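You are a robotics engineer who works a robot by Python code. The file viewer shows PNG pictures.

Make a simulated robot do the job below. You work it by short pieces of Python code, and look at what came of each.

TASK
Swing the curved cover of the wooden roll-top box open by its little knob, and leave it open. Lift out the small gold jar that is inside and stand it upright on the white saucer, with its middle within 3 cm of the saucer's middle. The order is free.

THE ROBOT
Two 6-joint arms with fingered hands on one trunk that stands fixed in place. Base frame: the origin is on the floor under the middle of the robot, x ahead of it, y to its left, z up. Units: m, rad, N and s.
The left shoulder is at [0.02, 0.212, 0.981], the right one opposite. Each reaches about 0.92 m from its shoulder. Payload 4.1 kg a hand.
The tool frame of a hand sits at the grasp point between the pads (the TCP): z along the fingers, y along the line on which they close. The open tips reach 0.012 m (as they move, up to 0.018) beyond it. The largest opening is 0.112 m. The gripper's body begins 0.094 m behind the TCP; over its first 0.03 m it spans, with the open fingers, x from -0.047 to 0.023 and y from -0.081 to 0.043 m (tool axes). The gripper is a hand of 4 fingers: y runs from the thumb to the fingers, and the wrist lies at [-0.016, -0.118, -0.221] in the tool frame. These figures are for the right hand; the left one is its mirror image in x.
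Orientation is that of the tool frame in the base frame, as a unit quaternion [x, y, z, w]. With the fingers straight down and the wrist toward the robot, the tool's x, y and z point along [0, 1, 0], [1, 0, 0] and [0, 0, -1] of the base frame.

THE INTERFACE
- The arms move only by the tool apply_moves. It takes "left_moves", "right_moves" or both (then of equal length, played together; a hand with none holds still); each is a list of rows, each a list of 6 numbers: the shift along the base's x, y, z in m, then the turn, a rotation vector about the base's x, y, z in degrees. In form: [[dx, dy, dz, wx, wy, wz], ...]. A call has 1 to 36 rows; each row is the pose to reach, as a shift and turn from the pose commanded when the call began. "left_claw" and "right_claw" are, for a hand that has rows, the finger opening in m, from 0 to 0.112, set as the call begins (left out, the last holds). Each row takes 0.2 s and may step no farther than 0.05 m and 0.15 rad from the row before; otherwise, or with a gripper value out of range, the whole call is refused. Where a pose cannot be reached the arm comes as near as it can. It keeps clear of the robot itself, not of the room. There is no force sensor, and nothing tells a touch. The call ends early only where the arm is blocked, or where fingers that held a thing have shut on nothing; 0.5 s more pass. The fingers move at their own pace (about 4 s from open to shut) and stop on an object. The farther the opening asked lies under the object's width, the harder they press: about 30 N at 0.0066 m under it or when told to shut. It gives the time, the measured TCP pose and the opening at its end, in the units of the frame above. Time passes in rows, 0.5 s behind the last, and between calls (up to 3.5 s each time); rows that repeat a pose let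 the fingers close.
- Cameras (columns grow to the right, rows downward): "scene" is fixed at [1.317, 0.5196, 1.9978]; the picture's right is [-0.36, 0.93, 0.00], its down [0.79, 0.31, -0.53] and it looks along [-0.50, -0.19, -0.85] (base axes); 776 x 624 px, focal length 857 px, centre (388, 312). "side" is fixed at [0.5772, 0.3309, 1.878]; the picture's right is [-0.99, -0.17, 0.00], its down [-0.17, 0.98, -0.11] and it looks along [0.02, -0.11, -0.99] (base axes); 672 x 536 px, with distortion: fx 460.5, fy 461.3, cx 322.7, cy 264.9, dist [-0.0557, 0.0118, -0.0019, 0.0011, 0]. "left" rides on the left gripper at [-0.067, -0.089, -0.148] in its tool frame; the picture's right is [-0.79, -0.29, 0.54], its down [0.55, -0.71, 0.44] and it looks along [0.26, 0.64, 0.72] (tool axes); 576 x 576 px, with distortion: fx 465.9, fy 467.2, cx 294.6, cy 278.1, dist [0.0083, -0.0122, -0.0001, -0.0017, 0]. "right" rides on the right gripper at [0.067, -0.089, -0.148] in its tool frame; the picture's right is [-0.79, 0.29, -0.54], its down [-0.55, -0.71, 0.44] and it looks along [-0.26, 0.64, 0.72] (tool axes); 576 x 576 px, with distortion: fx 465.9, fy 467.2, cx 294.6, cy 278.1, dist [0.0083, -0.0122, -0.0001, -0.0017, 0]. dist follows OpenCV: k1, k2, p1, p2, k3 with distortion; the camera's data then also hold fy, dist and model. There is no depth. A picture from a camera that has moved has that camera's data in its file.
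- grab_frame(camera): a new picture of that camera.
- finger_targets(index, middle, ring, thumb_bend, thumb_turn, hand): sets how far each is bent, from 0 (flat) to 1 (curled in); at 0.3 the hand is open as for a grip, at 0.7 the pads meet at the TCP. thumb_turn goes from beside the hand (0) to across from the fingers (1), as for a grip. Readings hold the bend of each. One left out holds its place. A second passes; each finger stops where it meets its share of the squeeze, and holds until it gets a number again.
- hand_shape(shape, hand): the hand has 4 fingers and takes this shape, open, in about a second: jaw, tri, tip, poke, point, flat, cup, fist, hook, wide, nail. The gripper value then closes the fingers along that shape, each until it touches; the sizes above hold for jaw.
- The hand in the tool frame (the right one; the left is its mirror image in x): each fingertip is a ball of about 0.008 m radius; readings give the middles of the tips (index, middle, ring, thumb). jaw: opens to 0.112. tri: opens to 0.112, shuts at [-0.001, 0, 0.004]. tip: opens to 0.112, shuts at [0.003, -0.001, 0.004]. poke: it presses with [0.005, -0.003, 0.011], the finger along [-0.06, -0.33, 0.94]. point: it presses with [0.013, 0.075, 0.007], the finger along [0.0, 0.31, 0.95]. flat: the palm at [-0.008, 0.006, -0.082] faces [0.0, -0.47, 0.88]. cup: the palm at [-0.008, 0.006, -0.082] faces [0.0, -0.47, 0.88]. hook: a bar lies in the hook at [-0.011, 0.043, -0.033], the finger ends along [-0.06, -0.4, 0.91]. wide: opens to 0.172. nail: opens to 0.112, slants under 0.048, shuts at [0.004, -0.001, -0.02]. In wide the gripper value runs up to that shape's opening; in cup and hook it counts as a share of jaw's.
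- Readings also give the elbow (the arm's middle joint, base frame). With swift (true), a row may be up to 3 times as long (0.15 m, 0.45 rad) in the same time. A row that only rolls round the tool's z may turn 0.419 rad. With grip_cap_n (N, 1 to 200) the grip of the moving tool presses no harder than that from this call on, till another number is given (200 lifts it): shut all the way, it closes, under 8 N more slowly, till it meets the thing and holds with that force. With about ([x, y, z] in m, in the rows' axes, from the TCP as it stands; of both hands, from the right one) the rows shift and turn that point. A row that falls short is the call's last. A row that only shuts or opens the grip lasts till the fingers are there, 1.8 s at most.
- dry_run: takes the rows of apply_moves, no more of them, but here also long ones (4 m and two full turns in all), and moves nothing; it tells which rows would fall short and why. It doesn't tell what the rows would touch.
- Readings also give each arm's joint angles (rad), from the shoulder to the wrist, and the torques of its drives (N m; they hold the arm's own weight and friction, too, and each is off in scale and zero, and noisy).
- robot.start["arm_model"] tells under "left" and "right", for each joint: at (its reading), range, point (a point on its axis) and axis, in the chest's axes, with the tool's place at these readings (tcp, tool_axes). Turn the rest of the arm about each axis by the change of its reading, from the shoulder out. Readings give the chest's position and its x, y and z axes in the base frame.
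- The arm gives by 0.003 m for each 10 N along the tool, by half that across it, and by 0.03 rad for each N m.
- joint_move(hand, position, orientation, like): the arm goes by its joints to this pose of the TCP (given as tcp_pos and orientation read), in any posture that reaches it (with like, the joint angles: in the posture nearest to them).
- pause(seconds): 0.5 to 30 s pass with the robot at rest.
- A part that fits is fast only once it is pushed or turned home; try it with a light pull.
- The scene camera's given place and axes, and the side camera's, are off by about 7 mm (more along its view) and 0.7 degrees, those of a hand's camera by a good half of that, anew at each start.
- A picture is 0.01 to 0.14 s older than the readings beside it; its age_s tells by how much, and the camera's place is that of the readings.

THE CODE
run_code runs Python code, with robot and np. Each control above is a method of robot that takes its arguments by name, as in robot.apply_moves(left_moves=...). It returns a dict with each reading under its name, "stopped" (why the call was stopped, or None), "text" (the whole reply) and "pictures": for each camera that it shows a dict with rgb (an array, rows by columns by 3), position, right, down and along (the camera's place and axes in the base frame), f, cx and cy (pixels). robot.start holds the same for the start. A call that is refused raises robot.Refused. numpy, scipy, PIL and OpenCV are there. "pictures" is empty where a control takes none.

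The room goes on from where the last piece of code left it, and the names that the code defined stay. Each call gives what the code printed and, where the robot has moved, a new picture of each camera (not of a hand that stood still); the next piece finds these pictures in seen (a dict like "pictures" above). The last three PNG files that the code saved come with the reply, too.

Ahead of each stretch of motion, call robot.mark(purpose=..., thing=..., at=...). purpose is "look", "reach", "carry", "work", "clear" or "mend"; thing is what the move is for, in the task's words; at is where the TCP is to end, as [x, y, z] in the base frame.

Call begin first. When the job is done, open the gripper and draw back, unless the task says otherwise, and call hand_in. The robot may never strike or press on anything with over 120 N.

Request:
begin()

```text
The code runs in /workdir/runs/start0.
time_s: 0.0
left_tcp_pos: [0.3835, 0.2618, 1.1327]
left_orientation: [0.629, 0.777, 0.001, 0.0]
left_width: 0.1116
left_shape: jaw
left_bend: [0.3, 0.3, 0.3, 0.3, 0.97]
left_fingertips: [[-0.0118, 0.0631, 0.0043], [0.0109, 0.0637, 0.0047], [0.0342, 0.0642, -0.0003], [0.0002, -0.0636, 0.002]]
left_joint angles: [-0.513, -0.194, 0.0, 2.079, -0.833, 1.021, 0.974]
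left_joint torques: [-1.53, -2.64, -0.32, -7.49, -1.23, -0.52, 0.0]
left_elbow: [-0.0082, 0.3552, 1.3279]
right_tcp_pos: [0.4846, -0.139, 1.1163]
right_orientation: [0.628, 0.778, 0.0, 0.0]
right_width: 0.1117
right_shape: jaw
right_bend: [0.3, 0.3, 0.3, 0.3, 0.97]
right_fingertips: [[0.0117, 0.0633, 0.0041], [-0.0111, 0.0641, 0.0047], [-0.0338, 0.0642, 0.0001], [0.0003, -0.0642, 0.0021]]
right_joint angles: [-0.539, 0.154, 0.0, 1.801, -0.648, 0.806, 0.583]
right_joint torques: [-4.3, -10.02, 0.07, -8.49, -1.52, -0.9, 0.06]
right_elbow: [0.1004, -0.2914, 1.336]
chest position: [0.0009, -0.0003, 0.9803]
chest axes: [[1.0, 0.0, 0.0], [0.0, 1.0, 0.0], [0.0, 0.0, 1.0]]
at 0 s; pictures: scene, right, left, side
```

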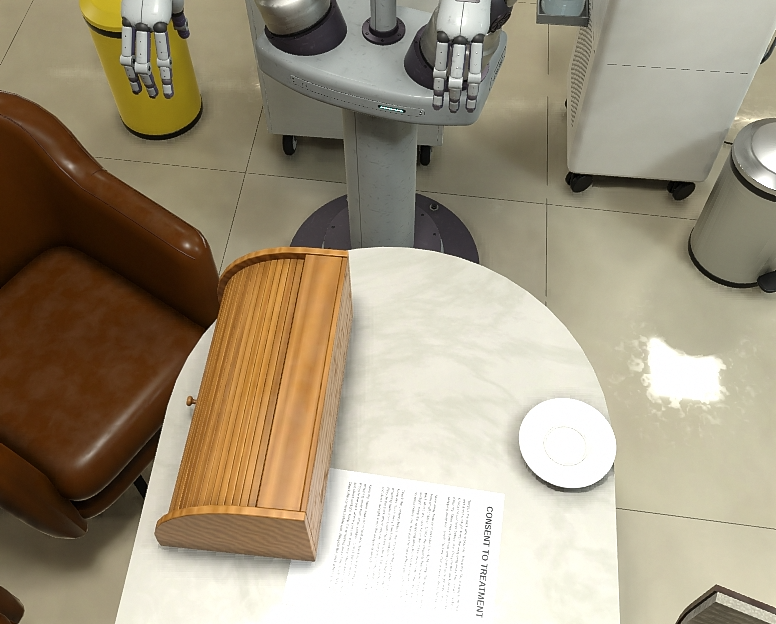

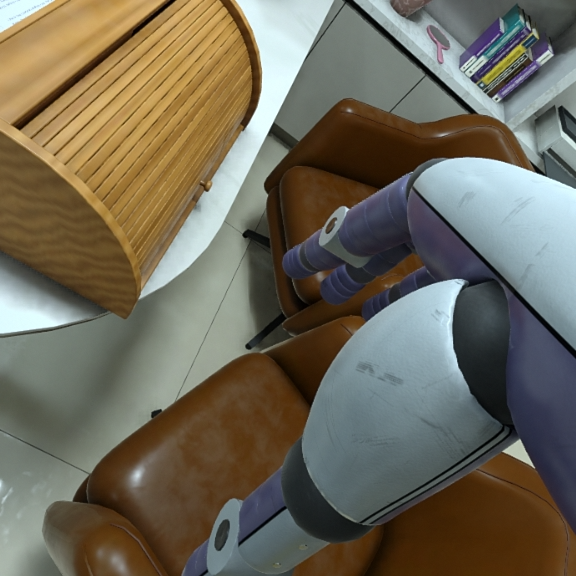

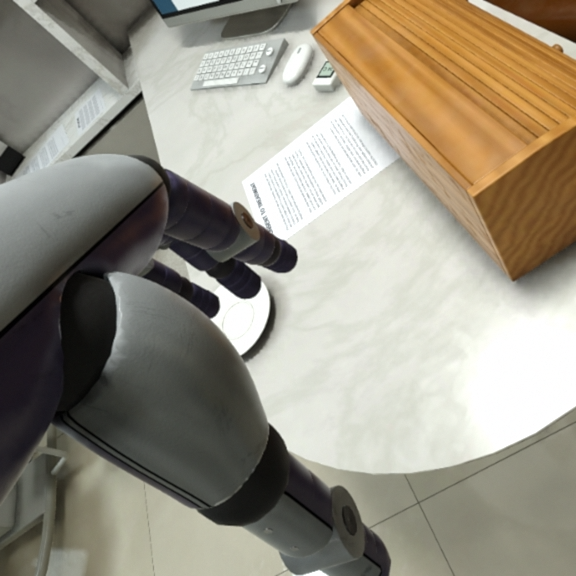

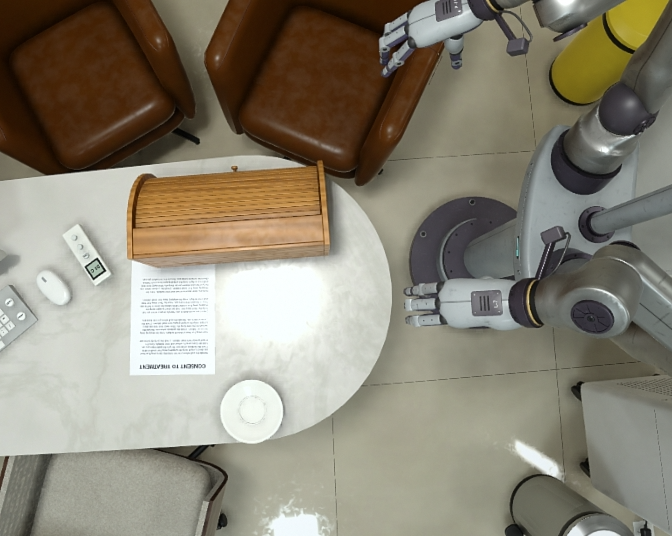

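```python
import cv2, json
from PIL import Image
from scipy.spatial.transform import Rotation as R
S=robot.start
print(S.keys())
for k,p in S['pictures'].items():
    print(k,{a:(b if a!='rgb' else b.shape) for a,b in p.items()})
    Image.fromarray(p['rgb']).save(f's_{k}.png')
print(S['arm_model'])
def crop(p,x0,y0,x1,y1,s,name):
    im=Image.fromarray(p['rgb']).crop((x0,y0,x1,y1)).resize(((x1-x0)*s,(y1-y0)*s),Image.BICUBIC); im.save(name)
P0=S['pictures']
crop(P0['scene'],140,230,380,580,4,'a.png')
crop(P0['side'],110,140,350,290,5,'b.png')
crop(P0['right'],0,0,300,340,3,'c.png')
```

```text
dict_keys(['stopped', 'text', 'time_s', 'left_tcp_pos', 'left_orientation', 'left_width', 'left_shape', 'left_bend', 'left_fingertips', 'left_joint angles', 'left_joint torques', 'left_elbow', 'right_tcp_pos', 'right_orientation', 'right_width', 'right_shape', 'right_bend', 'right_fingertips', 'right_joint angles', 'right_joint torques', 'right_elbow', 'chest position', 'chest axes', 'pictures', 'arm_model'])
scene {'position': array([1.317 , 0.5196, 1.9978]), 'right': array([-0.362 ,  0.9322,  0.    ]), 'down': array([ 0.7895,  0.3066, -0.5316]), 'along': array([-0.4956, -0.1925, -0.847 ]), 'f': 857.2, 'cx': 388.0, 'cy': 312.0, 'age_s': 0.092, 'rgb': (624, 776, 3)}
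right {'position': array([ 0.3828, -0.0935,  1.2659]), 'right': array([ 0.4453, -0.7144,  0.5397]), 'down': array([-0.5792, -0.6896, -0.4349]), 'along': array([ 0.6828, -0.1189, -0.7209]), 'f': 465.9, 'cx': 294.6, 'cy': 278.1, 'fy': 467.2, 'dist': array([ 0.0083, -0.0122, -0.0001, -0.0017,  0.    ]), 'model': 'radial', 'age_s': 0.071, 'rgb': (576, 576, 3)}
left {'position': array([0.3101, 0.1777, 1.2802]), 'right': array([-0.1152, -0.835 , -0.5382]), 'down': array([-0.8101,  0.3925, -0.4355]), 'along': array([ 0.5749,  0.3858, -0.7216]), 'f': 465.9, 'cx': 294.6, 'cy': 278.1, 'fy': 467.2, 'dist': array([ 0.0083, -0.0122, -0.0001, -0.0017,  0.    ]), 'model': 'radial', 'age_s': 0.102, 'rgb': (576, 576, 3)}
side {'position': array([0.5772, 0.3309, 1.878 ]), 'right': array([-0.9853, -0.1709,  0.    ]), 'down': array([-0.1697,  0.9788, -0.1145]), 'along': array([ 0.0196, -0.1128, -0.9934]), 'f': 460.5, 'cx': 322.7, 'cy': 264.9, 'fy': 461.3, 'dist': array([-0.0557,  0.0118, -0.0019,  0.0011,  0.    ]), 'model': 'radial', 'age_s': 0.077, 'rgb': (536, 672, 3)}
{'left': {'at': [-0.5133, -0.19443, 0.0, 2.07799, -0.83165, 1.02119, 0.97372], 'range': [[-2.25147, 2.25147], [-1.46608, 2.05949], [0.0, 0.0], [0.03491, 2.56563], [-2.86234, 2.86234], [-2.00713, 2.00713], [-3.00197, 3.00197]], 'point': [[0.02, 0.1566, -0.1514], [0.02, 0.2119, 0.0], [0.0012, 0.2594, 0.0993], [-0.0116, 0.3563, 0.3435], [0.0726, 0.3141, 0.3663], [0.264, 0.2532, 0.3729], [0.3052, 0.2619, 0.317]], 'axis': [[0.0, 0.3429, 0.9394], [0.491, 0.8183, -0.2987], [0.0, 0.0, 0.0], [0.491, 0.8183, -0.2987], [-0.8289, 0.5444, 0.1288], [0.5288, 0.6875, 0.4976], [-0.5885, -0.1254, 0.7987]], 'slides': [False, False, False, False, False, False, False], 'tcp': [0.383, 0.2616, 0.1515], 'tool_axes': [[-0.2084, 0.978, 0.0], [0.9781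, 0.2084, -0.0001], [-0.0001, -0.0001, -1.0]]}, 'right': {'at': [-0.53948, 0.15376, 0.0, 1.80205, -0.64804, 0.80669, 0.58242], 'range': [[-2.25147, 2.25147], [-1.46608, 2.05949], [0.0, 0.0], [0.03491, 2.56563], [-2.86234, 2.86234], [-2.00713, 2.00713], [-3.00197, 3.00197]], 'point': [[0.02, -0.1566, -0.1514], [0.02, -0.2119, 0.0], [0.0347, -0.2415, 0.1067], [0.0997, -0.2913, 0.3567], [0.1829, -0.2445, 0.3737], [0.3725, -0.1799, 0.3582], [0.4137, -0.1711, 0.3023]], 'axis': [[0.0, 0.3429, -0.9394], [-0.5136, 0.806, 0.2942], [0.0, 0.0, 0.0], [-0.5136, 0.806, 0.2942], [0.7952, 0.5759, -0.1896], [-0.604, 0.725, -0.3309], [0.5886, 0.1258, -0.7986]], 'slides': [False, False, False, False, False, False, False], 'tcp': [0.4847, -0.139, 0.1368], 'tool_axes': [[-0.2088, 0.978, 0.0002], [0.978, 0.2088, 0.0001], [0.0, 0.0002, -1.0]]}}
at 0 s; pictures: a.png, b.png, c.png
```

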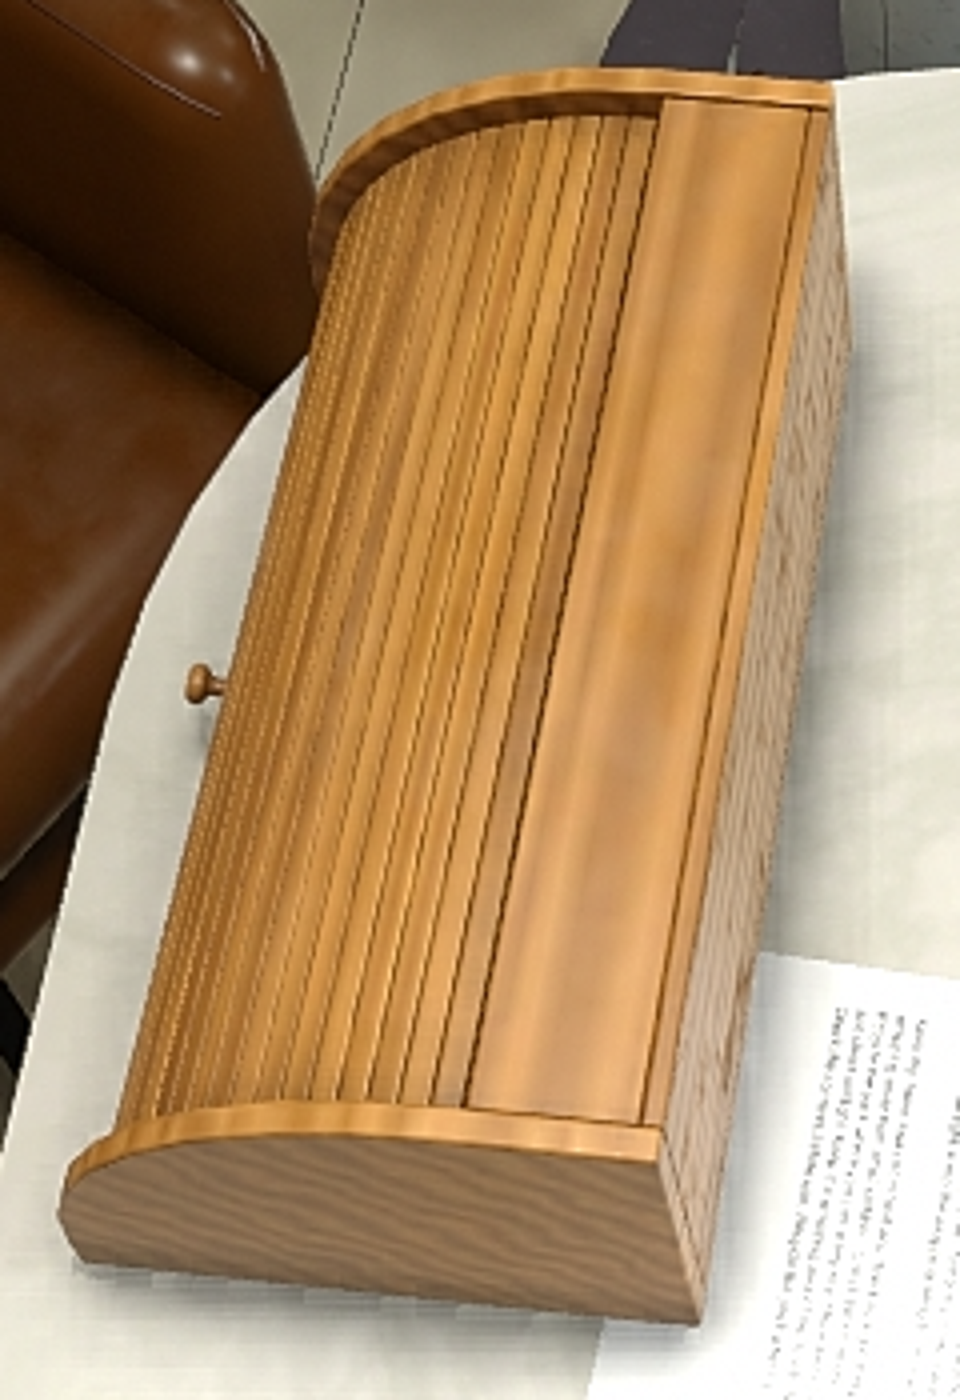

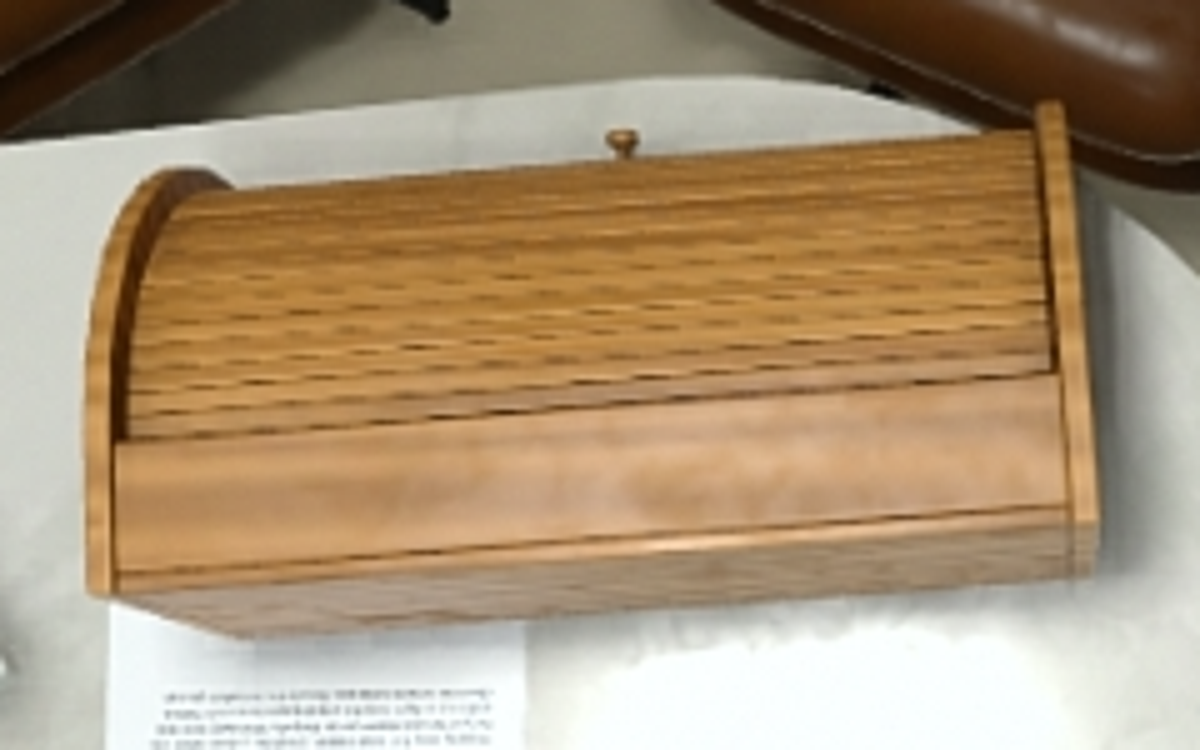

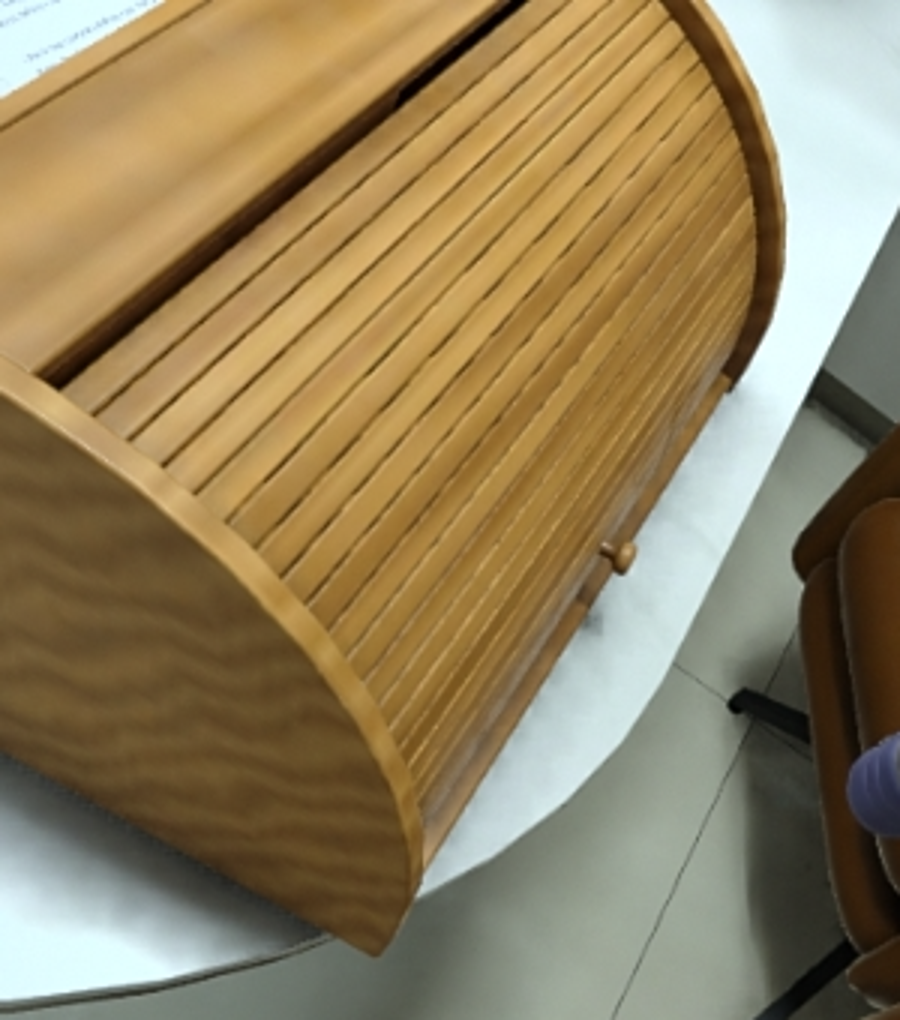

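```python
def Kof(p): return np.array([[p['f'],0,p['cx']],[0,p.get('fy',p['f']),p['cy']],[0,0,1.]])
def Dof(p): return np.array(p.get('dist',np.zeros(5)),float)
def Rof(p):
    M=np.stack([p['right'],p['down'],p['along']],1).astype(float)
    u,s,v=np.linalg.svd(M); return u@v
def ray(p,uv):
    n=cv2.undistortPoints(np.array([[uv]],float),Kof(p),Dof(p))[0,0]
    d=Rof(p)@np.array([n[0],n[1],1]); return np.array(p['position'],float),d/np.linalg.norm(d)
def proj(p,X):
    X=np.atleast_2d(np.array(X,float)); c=(X-p['position'])@Rof(p)
    return cv2.projectPoints(c,np.zeros(3),np.zeros(3),Kof(p),Dof(p))[0][:,0]
def tri(obs):
    A=np.zeros((3,3));b=np.zeros(3)
    for p,uv in obs:
        o,d=ray(p,uv); M=np.eye(3)-np.outer(d,d); A+=M; b+=M@o
    X=np.linalg.solve(A,b)
    return X,[np.round(proj(p,X)[0]-uv,1).tolist() for p,uv in obs]
def onz(p,uv,z):
    o,d=ray(p,uv); return o+d*(z-o[2])/d[2]
np.set_printoptions(precision=4,suppress=True,linewidth=160)
sc,sd,rt,lf=P0['scene'],P0['side'],P0['right'],P0['left']
A=lambda x,y:(140+x/4-.5,230+y/4-.5)
B=lambda x,y:(110+x/5-.5,140+y/5-.5)
C=lambda x,y:(x/3-.5,y/3-.5)
print('knob',tri([(sc,A(197,683)),(sd,B(622,137)),(rt,C(625,557))]))
print('top back near',tri([(sc,A(833,85)),(sd,B(1099,520)),(lf,(470,193))]))
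print('top back far',tri([(sc,A(659,1162)),(sd,B(88,597)),(lf,(311,31))]))
print('bot back far',tri([(sc,A(700,1325)),(sd,B(235,640))]))
print('bot back near',tri([(sc,A(851,350)),(sd,B(1092,575)),(lf,(514,280))]))
crop(lf,290,0,576,300,4,'a.png')
crop(sc,500,380,640,510,7,'b.png')
crop(sd,205,365,300,460,9,'c.png')
```

```text
knob (array([0.8634, 0.0047, 0.7699]), [[0.8, -2.3], [-1.9, 1.1], [1.1, 2.4]])
top back near (array([0.597 , 0.1755, 0.9175]), [[1.7, -2.6], [-3.3, -0.2], [3.9, 2.5]])
top back far (array([1.0154, 0.2835, 0.9147]), [[-1.7, -3.6], [-3.0, 0.9], [1.2, 2.9]])
bot back far (array([1.0166, 0.2818, 0.7176]), [[-2.2, -0.4], [0.1, 1.3]])
bot back near (array([0.5992, 0.1736, 0.7242]), [[-0.0, -2.6], [-3.1, 0.3], [2.1, 3.4]])
at 0 s; pictures: a.png, b.png, c.png
```

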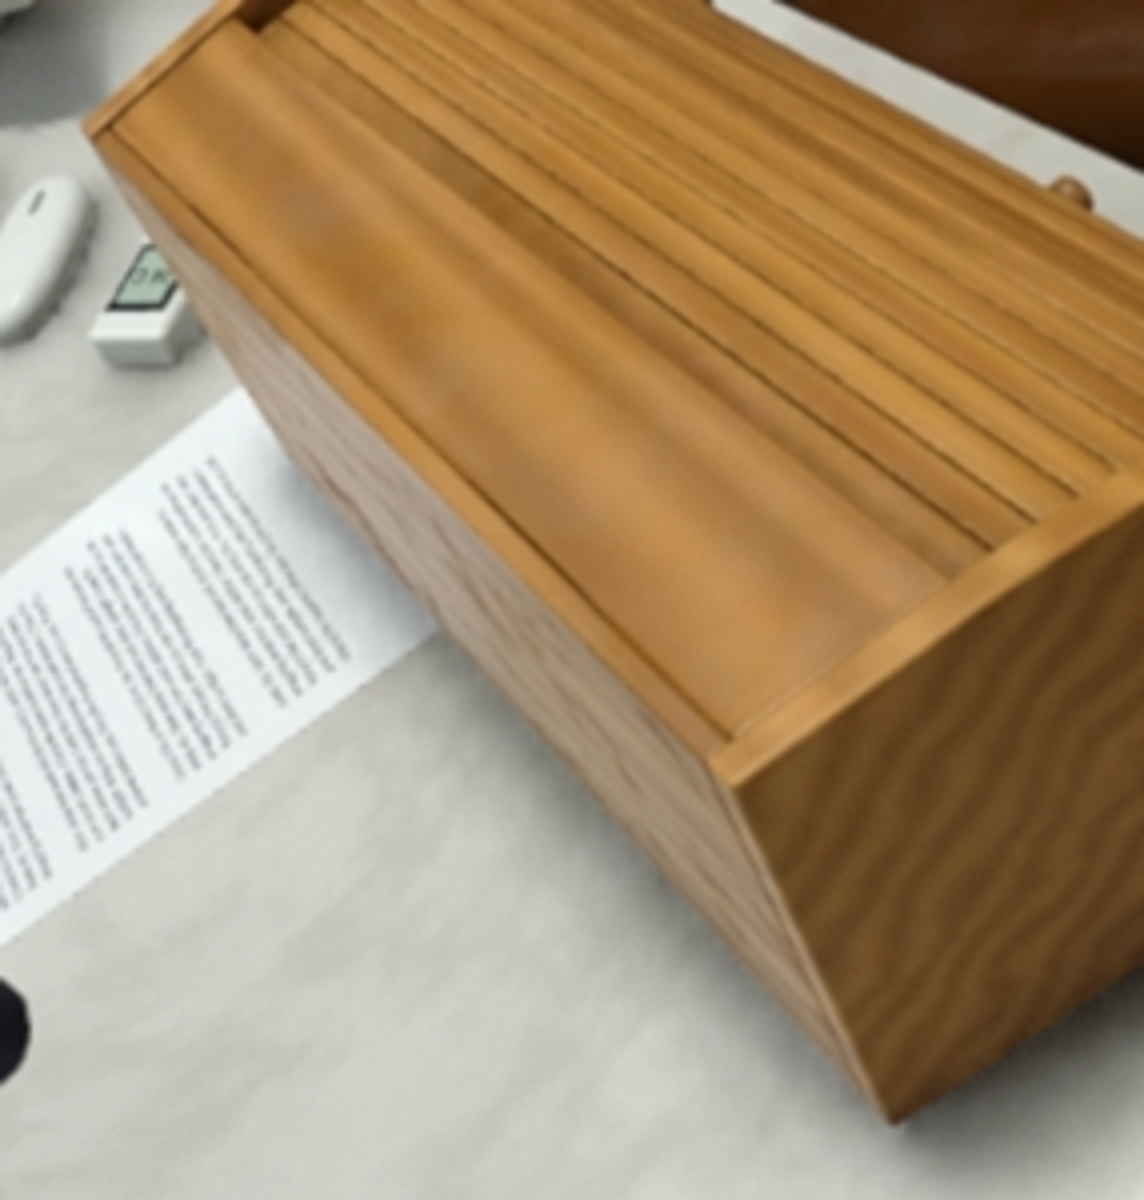

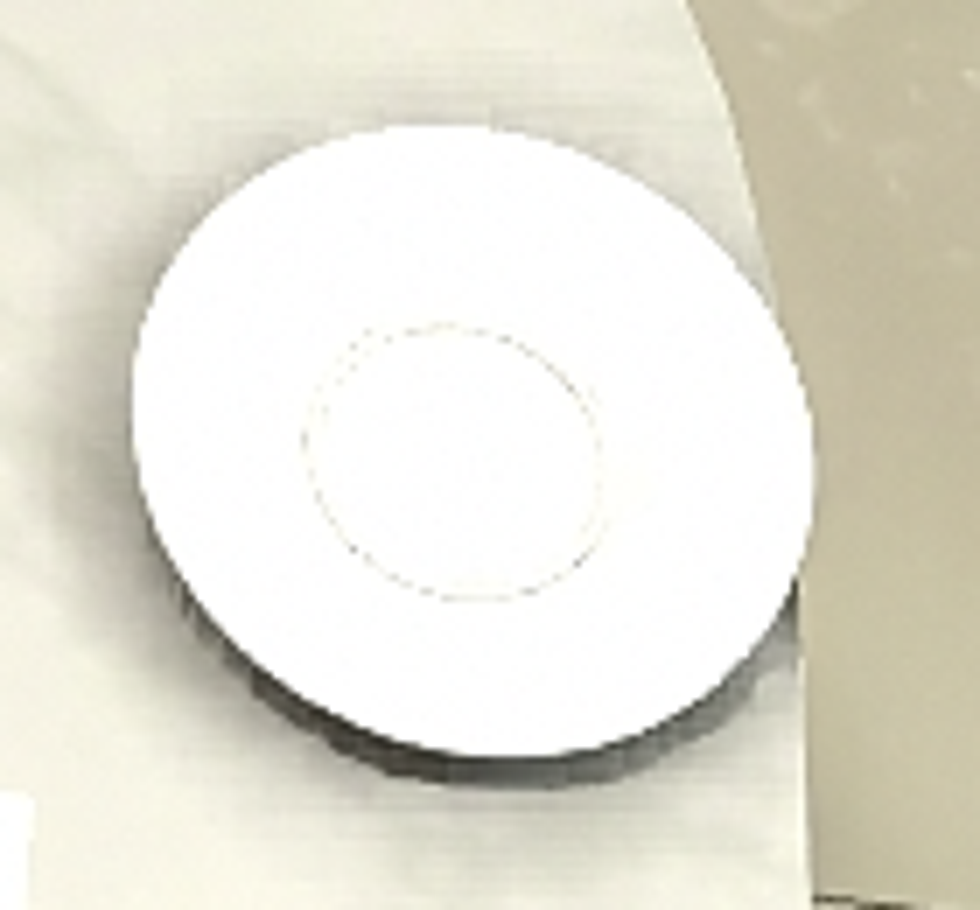

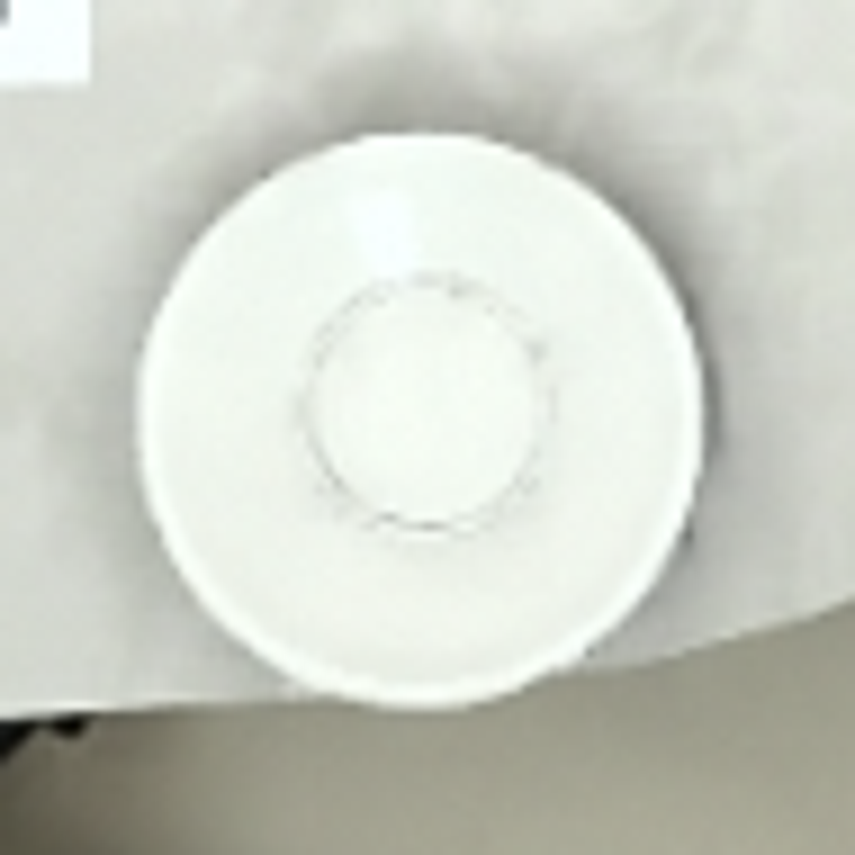

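```python
from PIL import ImageDraw
def pose(r,h): return np.array(r[h+'_tcp_pos'],float),R.from_quat(r[h+'_orientation'])
def tips(r,h):
    t,q=pose(r,h); return t+q.apply(np.array(r[h+'_fingertips']))
def view(p,box,s,name=None,pts=None,lines=None,col=(255,0,0),grid=None):
    x0,y0,x1,y1=box
    im=Image.fromarray(p['rgb']).crop(box).resize(((x1-x0)*s,(y1-y0)*s),Image.BICUBIC); d=ImageDraw.Draw(im)
    f=lambda X:[((u+.5-x0)*s,(v+.5-y0)*s) for u,v in proj(p,X)]
    if pts is not None:
        for u,v in f(pts): d.ellipse((u-3,v-3,u+3,v+3),outline=col,fill=col)
    if lines is not None:
        for L in lines: d.line(f(L),fill=(0,255,255),width=1)
    if name: im.save(name)
    return im
def mont(ims,name,horiz=True):
    W=sum(i.width for i in ims) if horiz else max(i.width for i in ims); H=max(i.height for i in ims) if horiz else sum(i.height for i in ims)
    M=Image.new('RGB',(W,H)); o=0
    for i in ims:
        M.paste(i,(o,0) if horiz else (0,o)); o+=i.width if horiz else i.height
    M.save(name)
T=np.vstack([tips(S,'left'),tips(S,'right')])
mont([view(sc,(110,10,210,120),7,pts=T),view(sc,(420,10,520,120),7,pts=T)],'a.png')
mont([view(sd,(370,0,480,100),7,pts=T),view(sd,(395,260,495,360),7,pts=T)],'b.png')
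mont([view(rt,(160,200,420,576),3,pts=T[4:]),view(lf,(170,200,420,576),3,pts=T[:4])],'c.png')
print('saucer',tri([(sc,(500+455/7-.5,380+463/7-.5)),(sd,(205+428/9-.5,365+403/9-.5)),(lf,(238,317))]))
```

```text
saucer (array([0.7117, 0.5802, 0.7423]), [[-1.7, -1.6], [-1.8, 1.2], [0.7, 1.5]])
at 0 s; pictures: a.png, b.png, c.png
```

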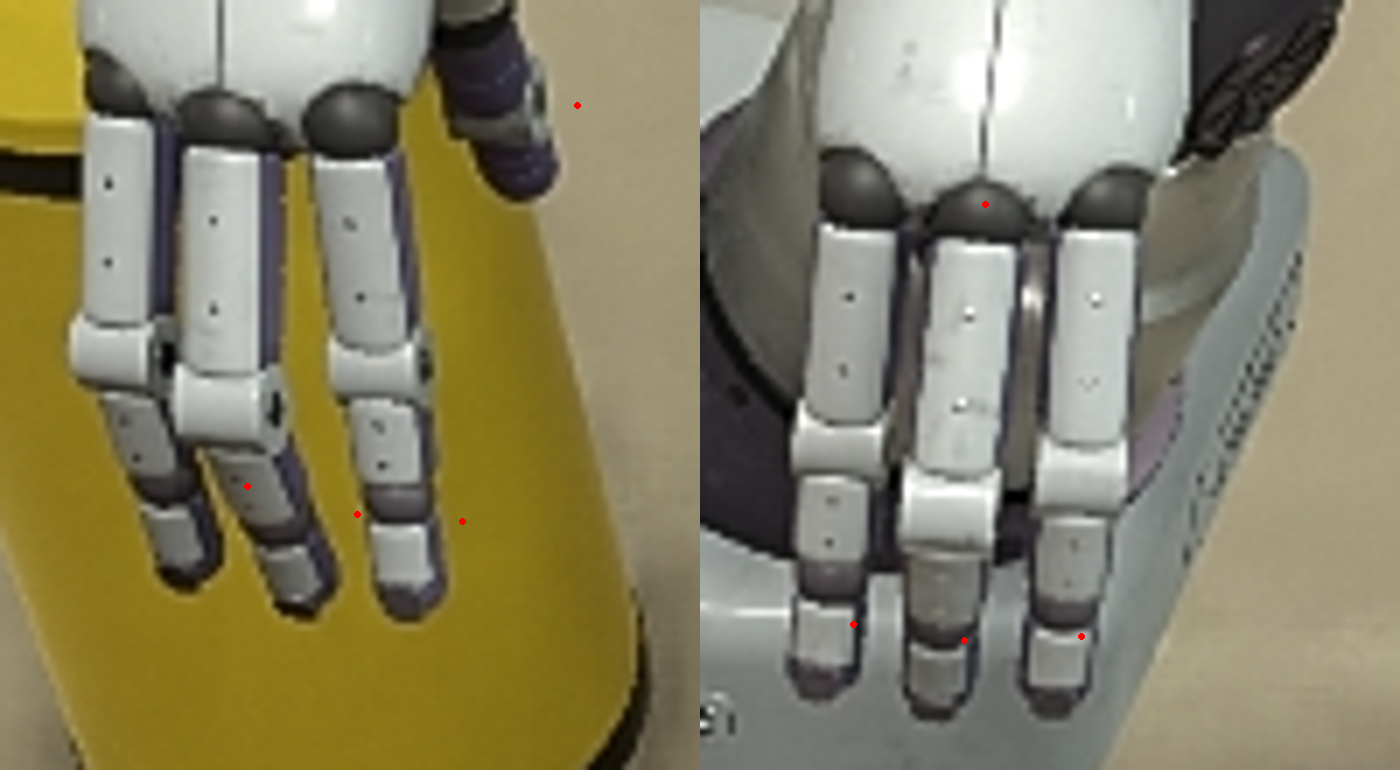

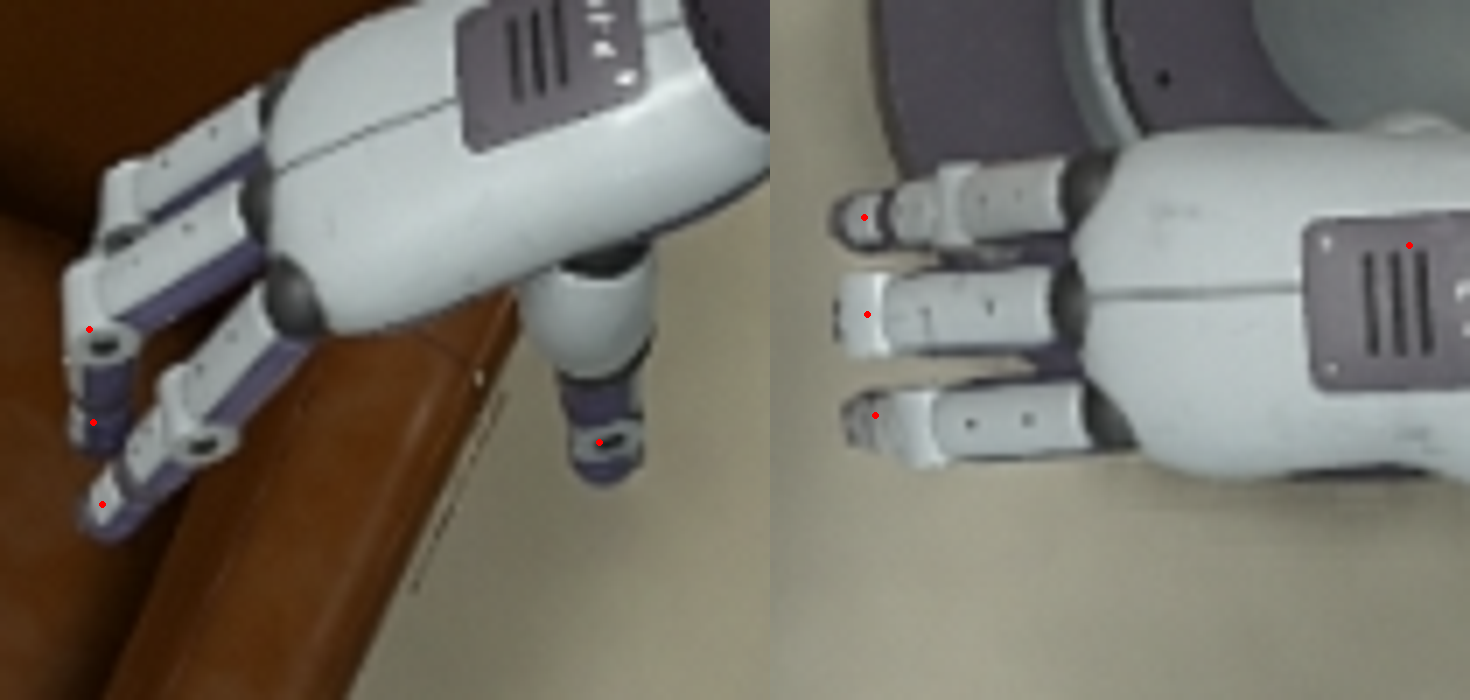

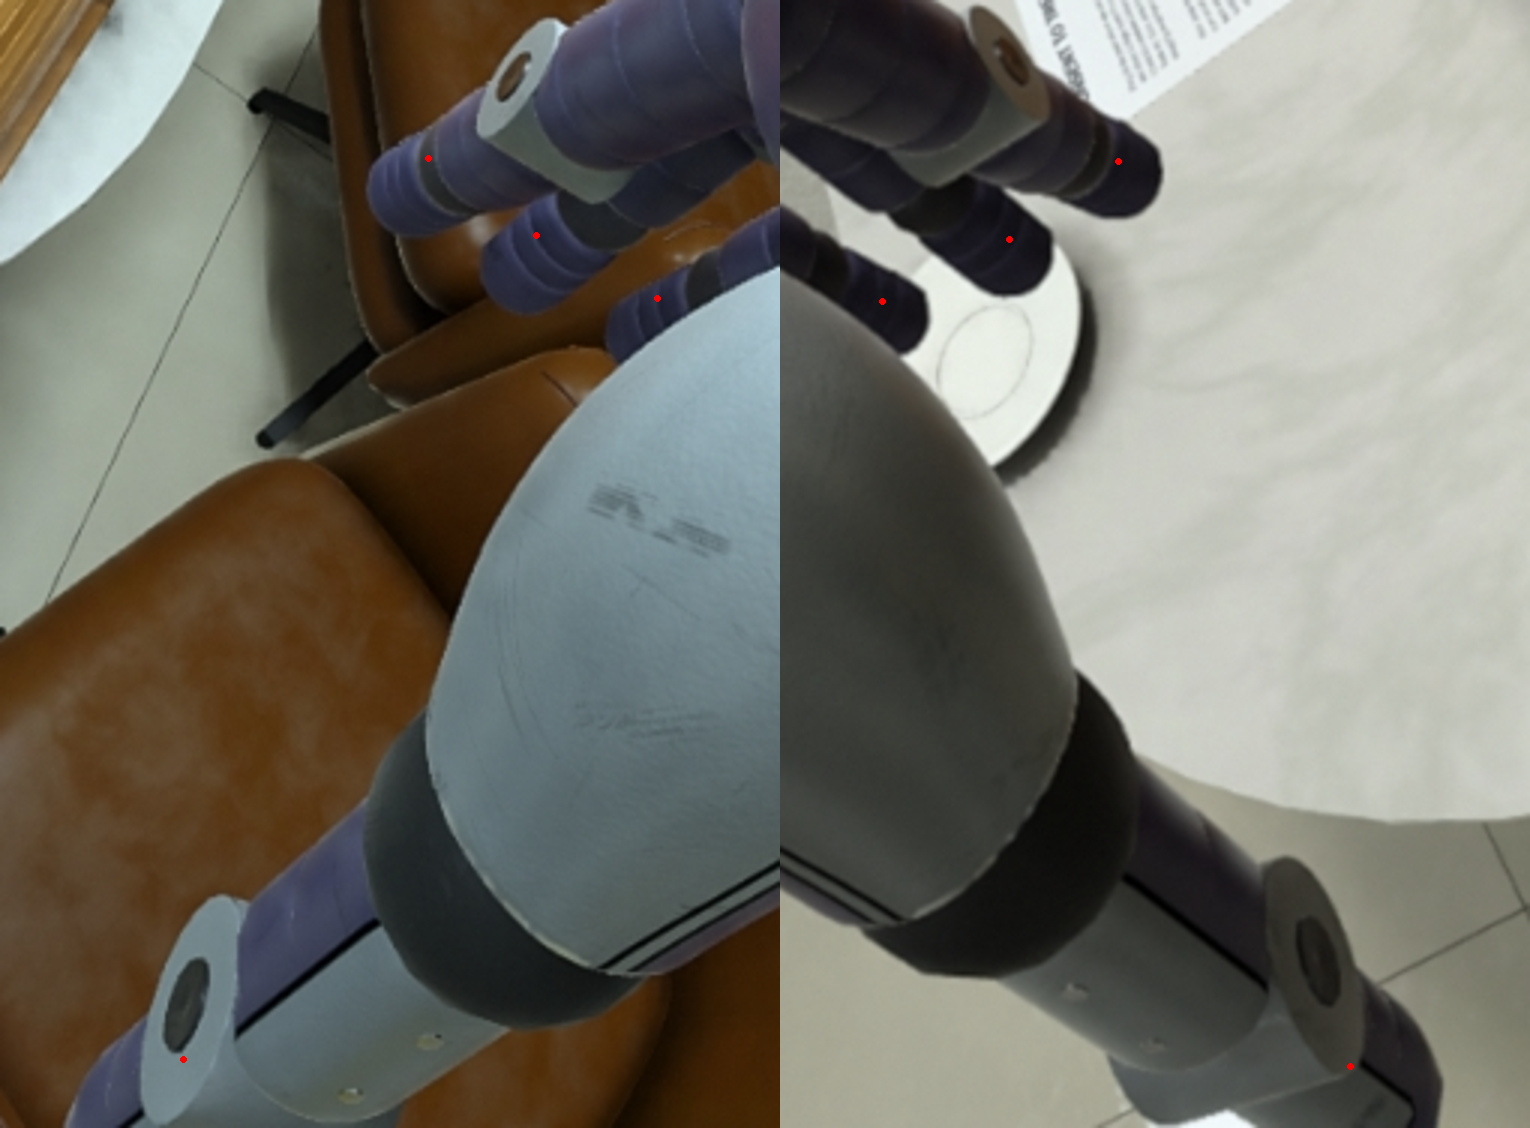

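```python
def patches(lst,name,h=12,s=10,cols=6):
    ims=[]
    for p,(u,v) in lst:
        u=int(round(u));v=int(round(v))
        im=Image.fromarray(p['rgb']).crop((u-h,v-h,u+h+1,v+h+1)).resize(((2*h+1)*s,)*2,Image.BICUBIC); d=ImageDraw.Draw(im)
        c=(h+.5)*s; d.ellipse((c-2,c-2,c+2,c+2),fill=(255,0,0)); d.text((3,3),f'{u},{v}',fill=(0,0,255)); d.rectangle((0,0,im.width-1,im.height-1),outline=(0,0,0)); ims.append(im)
    w=ims[0].width; M=Image.new('RGB',(w*cols,w*((len(ims)+cols-1)//cols)))
    for i,im in enumerate(ims): M.paste(im,(i%cols*w,i//cols*w))
    M.save(name)
L=[(sc,(504,493)),(sd,(214,373)),(lf,(285,240)),(sd,(130,375)),(lf,(241,182)),(sc,(547,204)),
   (sd,(331,389)),(lf,(419,503)),(sc,(246,173)),(sd,(533,151)),(sc,(161,545)),(rt,(125,318)),
   (sc,(305,254)),(sd,(321,214)),(lf,(526,145)),(rt,(11,124)),(sc,(257,506)),(sd,(133,228)),
   (lf,(349,5)),(sd,(199,142)),(rt,(244,234)),(lf,(473,196)),(sc,(348,250)),(sd,(329,244))]
patches(L,'a.png')
for p,uv in [(sc,(547,204)),(sc,(246,173)),(sd,(533,151)),(sd,(555,369)),(lf,(419,503)),(rt,(247,238))]: print(onz(p,uv,0))
```

```text
[-0.3791  0.3706  0.    ]
[-0.1631 -0.5219  0.    ]
[-0.1885 -0.5177  0.    ]
[-0.3883  0.3765  0.    ]
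[0.4937 0.5961 0.    ]
[ 1.5602 -0.0709  0.    ]
at 0 s; pictures: a.png
```

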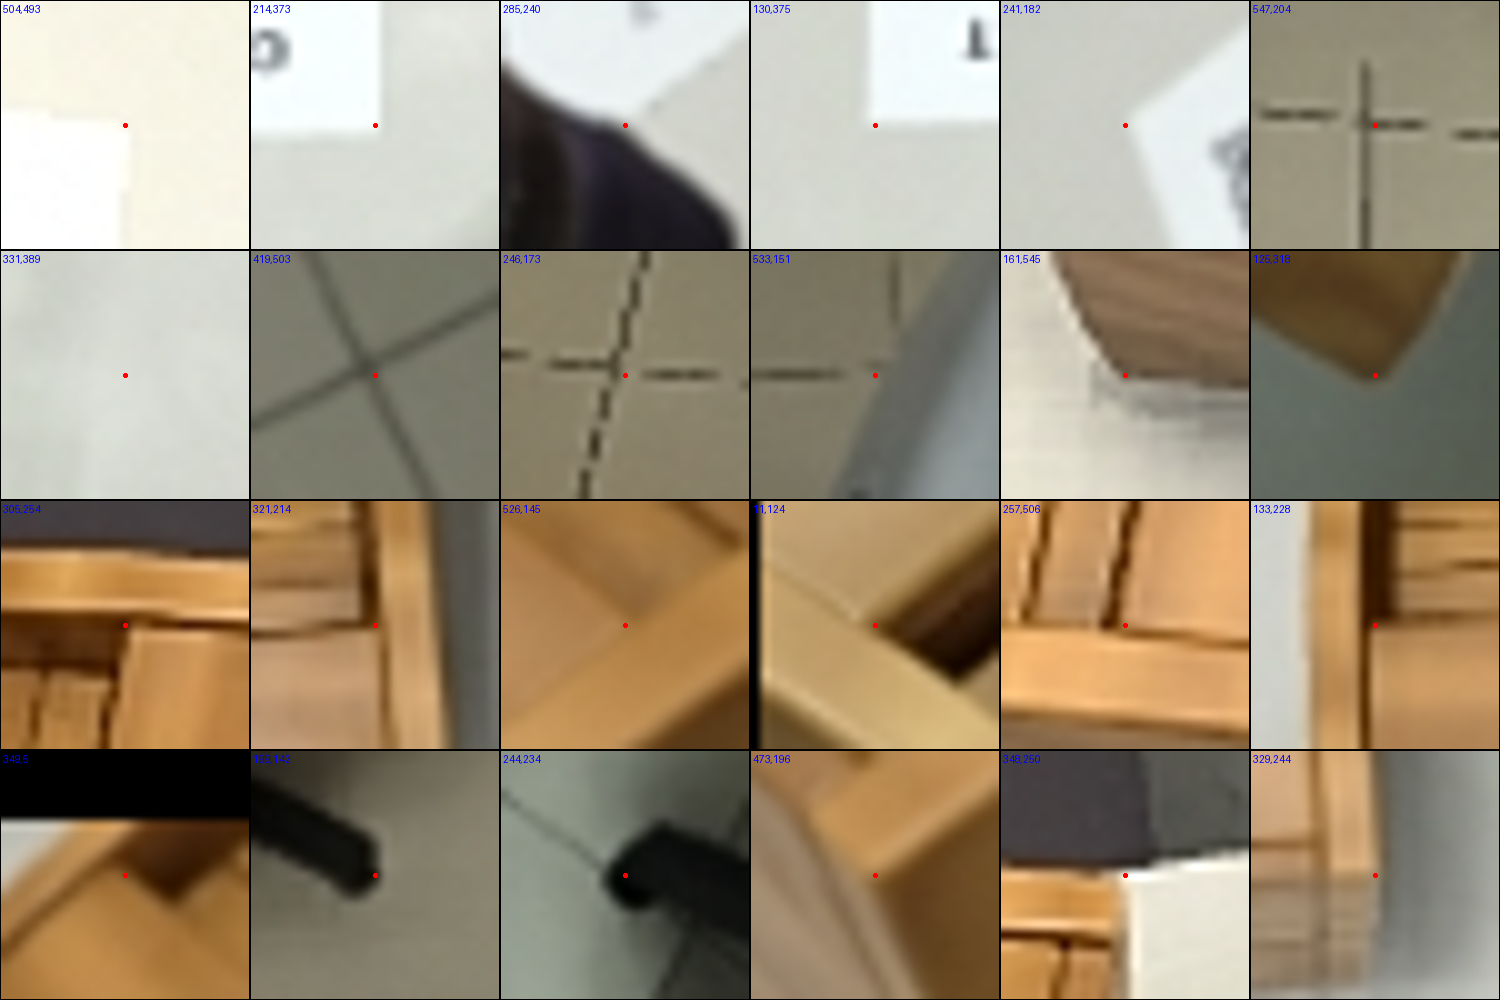

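```python
from scipy.optimize import least_squares
CN=['scene','side','right','left']
def corr(p,c):
    q=dict(p); M=Rof(p); q['position']=np.array(p['position'])+M@c[:3]; M2=M@R.from_rotvec(c[3:]).as_matrix()
    q['right'],q['down'],q['along']=M2.T; return q
Z=lambda x0,y0,s:(lambda x,y:(x0+x/s-.5,y0+y/s-.5))
TL,TR=tips(S,'left'),tips(S,'right')
par0=dict(ox=.598,oy=.174,zt=.725,yaw=.25,L=.432,H=.19,t=.012,Dt=.065,D=.21,dk=.23,zk=.045,
 sx=.71,sy=.58,sz=.01,p1x=.8,p1y=.5,p2x=1.,p2y=.54,f1x=-.38,f1y=.37,f2x=-.17,f2y=-.52)
def bx(g,u,w,z):
    c,s=np.cos(g['yaw']),np.sin(g['yaw']); return np.array([g['ox']+u*c+w*s,g['oy']+u*s-w*c,g['zt']+z])
OBS=[]
def add(cam,p,uv,fn,sig=.7): OBS.append((cam,p,np.array(uv,float),fn,sig))
def fix(X): return lambda g:X
z=Z(110,10,7)
for X,uv in zip(TR,[(411,586),(303,582),(188,555),(523,168)]): add('scene',sc,z(*uv),fix(X),1.5)
z=Z(420,10,7)
for X,uv in zip(TL,[(123,665),(236,686),(352,683)]): add('scene',sc,z(*uv),fix(X),1.5)
z=Z(370,0,7)
for X,uv in zip(TR[[0,1,3]],[(108,513),(100,428),(603,456)]): add('side',sd,z(*uv),fix(X),1.2)
z=Z(395,260,7)
for X,uv in zip(TL,[(90,220),(93,318),(100,420)]): add('side',sd,z(*uv),fix(X),1.2)
z=Z(160,200,3)
for X,uv in zip(TR,[(414,190),(528,268)]): add('right',rt,z(*uv),fix(X),1.5)
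z=Z(170,200,3)
for X,uv in zip(TL,[(337,173),(228,251),(107,313)]): add('left',lf,z(*uv),fix(X),1.5)
def multi(fn,sig=.7,**k):
    for c,uv in k.items(): add(c,P0[c],uv,fn,sig)
multi(lambda g:bx(g,g['L']/2,g['dk'],g['zk']),scene=A(197,683),side=B(622,137),right=C(625,557))
multi(lambda g:bx(g,0,0,g['H']),scene=(347.6,249.8),side=(329.2,243.6),left=(473,196))
multi(lambda g:bx(g,g['L'],0,g['H']),scene=A(659,1162),side=B(88,597),left=(310,30.7))
multi(lambda g:bx(g,g['L'],0,0),scene=A(700,1325),side=B(235,640))
multi(lambda g:bx(g,0,0,0),1.,scene=A(851,350),side=B(1092,575),left=(512.7,281))
multi(lambda g:bx(g,g['t'],g['Dt'],g['H']),scene=(305.4,253.7),side=(321.4,214),left=(526.8,144.5),right=(10.5,124))
multi(lambda g:bx(g,g['L']-g['t'],g['Dt'],g['H']),scene=(256.2,506.5),side=(132.4,228),left=(348.7,4.3))
multi(lambda g:bx(g,g['L'],g['D'],0),scene=(160.5,545))
multi(lambda g:bx(g,0,g['D'],0),right=(125.2,319.2))
multi(lambda g:np.array([g['sx'],g['sy'],g['zt']+g['sz']]),scene=(500+455/7-.5,380+463/7-.5),side=(205+428/9-.5,365+403/9-.5),left=Z(170,200,3)(204,361))
multi(lambda g:np.array([g['p1x'],g['p1y'],g['zt']]),scene=(504.4,492.8),side=(214.5,373.3))
multi(lambda g:np.array([g['p2x'],g['p2y'],g['zt']]),side=(129.3,374.9),left=(241,181.3))
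multi(lambda g:np.array([g['f1x'],g['f1y'],0]),1,scene=(546.1,203.8),side=(555,369))
multi(lambda g:np.array([g['f2x'],g['f2y'],0]),1,scene=(245.1,172.3),side=(535.5,150.6))
def solve():
    global G,CC
    ks=list(par0)
    def res(x):
        g=dict(zip(ks,x[24:])); r=[]
        for cam,p,uv,fn,sig in OBS:
            i=CN.index(cam); r+=list((proj(corr(p,x[6*i:6*i+6]),fn(g))[0]-uv)/sig)
        for i in range(4):
            k=1 if i<2 else .55
            r+=list(x[6*i:6*i+6]/(k*np.array([.005,.005,.008,.008,.008,.008])))
        return np.array(r)
    s=least_squares(res,np.r_[np.zeros(24),[par0[k] for k in ks]],x_scale=.01,loss='soft_l1',f_scale=2)
    G=dict(zip(ks,s.x[24:])); CC={c:s.x[6*i:6*i+6] for i,c in enumerate(CN)}
    sg=np.sqrt(np.diag(np.linalg.inv(s.jac.T@s.jac)))[24:]
    print({k:(round(G[k],4),round(e,4)) for k,e in zip(ks,sg)}); print(CC)
    r=res(s.x); print(np.round(r[:-24],1)); return s
np.set_printoptions(legacy='1.25') if np.__version__>='2' else None
s=solve()
print('knob',bx(G,G['L']/2,G['dk'],G['zk']))
```

```text
{'ox': (0.5911, 0.0009), 'oy': (0.175, 0.0008), 'zt': (0.7455, 0.0023), 'yaw': (0.2507, 0.0024), 'L': (0.4285, 0.0015), 'H': (0.179, 0.0016), 't': (0.012, 0.0006), 'Dt': (0.0635, 0.0006), 'D': (0.2283, 0.0011), 'dk': (0.2268, 0.0011), 'zk': (0.0468, 0.0019), 'sx': (0.7056, 0.0017), 'sy': (0.5774, 0.0018), 'sz': (0.0028, 0.0022), 'p1x': (0.8115, 0.002), 'p1y': (0.5105, 0.0018), 'p2x': (1.0187, 0.0028), 'p2y': (0.5527, 0.0023), 'f1x': (-0.3964, 0.005), 'f1y': (0.3733, 0.0043), 'f2x': (-0.2007, 0.0048), 'f2y': (-0.5259, 0.0045)}
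{'scene': array([-0.0019, -0.0049,  0.0134,  0.0061,  0.0035,  0.0151]), 'side': array([-0.0019, -0.0017, -0.004 , -0.0015,  0.002 , -0.0046]), 'right': array([ 0.0015, -0.0038,  0.0004,  0.0063,  0.0018,  0.0036]), 'left': array([ 0.0002, -0.0022, -0.0028, -0.003 ,  0.0004,  0.0012])}
[ 0.1  0.3  0.2  0.1  0.6  0.1 -0.   0.   0.1  0.1 -0.  -0.5  0.1 -0.7 -0.   0.1 -0.1  0.5 -0.  -0.1  0.3  0.1  0.2  0.   0.2 -0.1  0.5  0.4 -0.6 -0.1  0.1
 -0.2  0.4 -0.5 -0.7 -0.6 -0.1 -0.1 -0.   0.  -0.1  0.  -0.3  1.6 -0.4 -0.5 -0.2  1.1 -0.8  0.1  0.1 -1.   0.4  1.1  0.1  0.4  0.7 -0.2 -0.2 -3.9 -0.1  0.2
 -0.2  0.8  0.1  0.2 -0.6  0.1  0.6 -0.3  0.1 -0.4  0.3 -0.6 -0.6  0.4 -1.7 -1.2  0.3 -0.1  0.3 -0.1  0.4 -0.2  0.   0.2  0.5 -0.4 -0.3  0.2  0.4  0.4 -0.1
  0.   0.1  0.1 -0.   0.3  0.3 -0.  -0.   0.   0.   0.1]
knob [0.8549 0.0085 0.7924]
at 0 s; pictures: none, as the robot has not moved
```

```python
cal=lambda pics:{k:corr(p,CC[k]) for k,p in pics.items()}
Q0=cal(P0)
def rect(p,u,w0=-.02,w1=.26,z0=-.02,z1=.21,s=2700,circ=None):
    W,Zz=np.meshgrid(np.arange(w0,w1,1/s),np.arange(z1,z0,-1/s))
    X=bx(G,u+0*W,W,Zz).reshape(3,-1).T
    uv=proj(p,X).astype(np.float32).reshape(*W.shape,2)
    im=Image.fromarray(cv2.remap(p['rgb'],uv[...,0],uv[...,1],cv2.INTER_CUBIC)); d=ImageDraw.Draw(im)
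    for w in np.arange(0,w1,.02):
        d.text(((w-w0)*s,2),f'{w:.2f}',fill=(0,0,255))
        for zz in np.arange(0,z1,.02):
            x,y=(w-w0)*s,(z1-zz)*s; d.ellipse((x-1,y-1,x+1,y+1),fill=(0,0,255))
    for zz in np.arange(0,z1,.02): d.text((2,(z1-zz)*s),f'{zz:.2f}',fill=(0,0,255))
    for (cw,cz,r) in (circ or []):
        for a in np.radians(np.arange(-20,200,3)):
            x,y=(cw+r*np.cos(a)-w0)*s,(z1-cz-r*np.sin(a))*s; d.ellipse((x-1,y-1,x+1,y+1),fill=(255,0,0))
    return im
mont([rect(Q0['right'],0),rect(Q0['scene'],G['L'])],'a.png')
mont([rect(Q0['right'],G['L']-G['t']),rect(Q0['scene'],G['t'])],'b.png')
mont([rect(Q0['side'],G['L']-G['t']),rect(Q0['right'],G['L']/2)],'c.png')
```

```text
at 0 s; pictures: a.png, b.png, c.png
```

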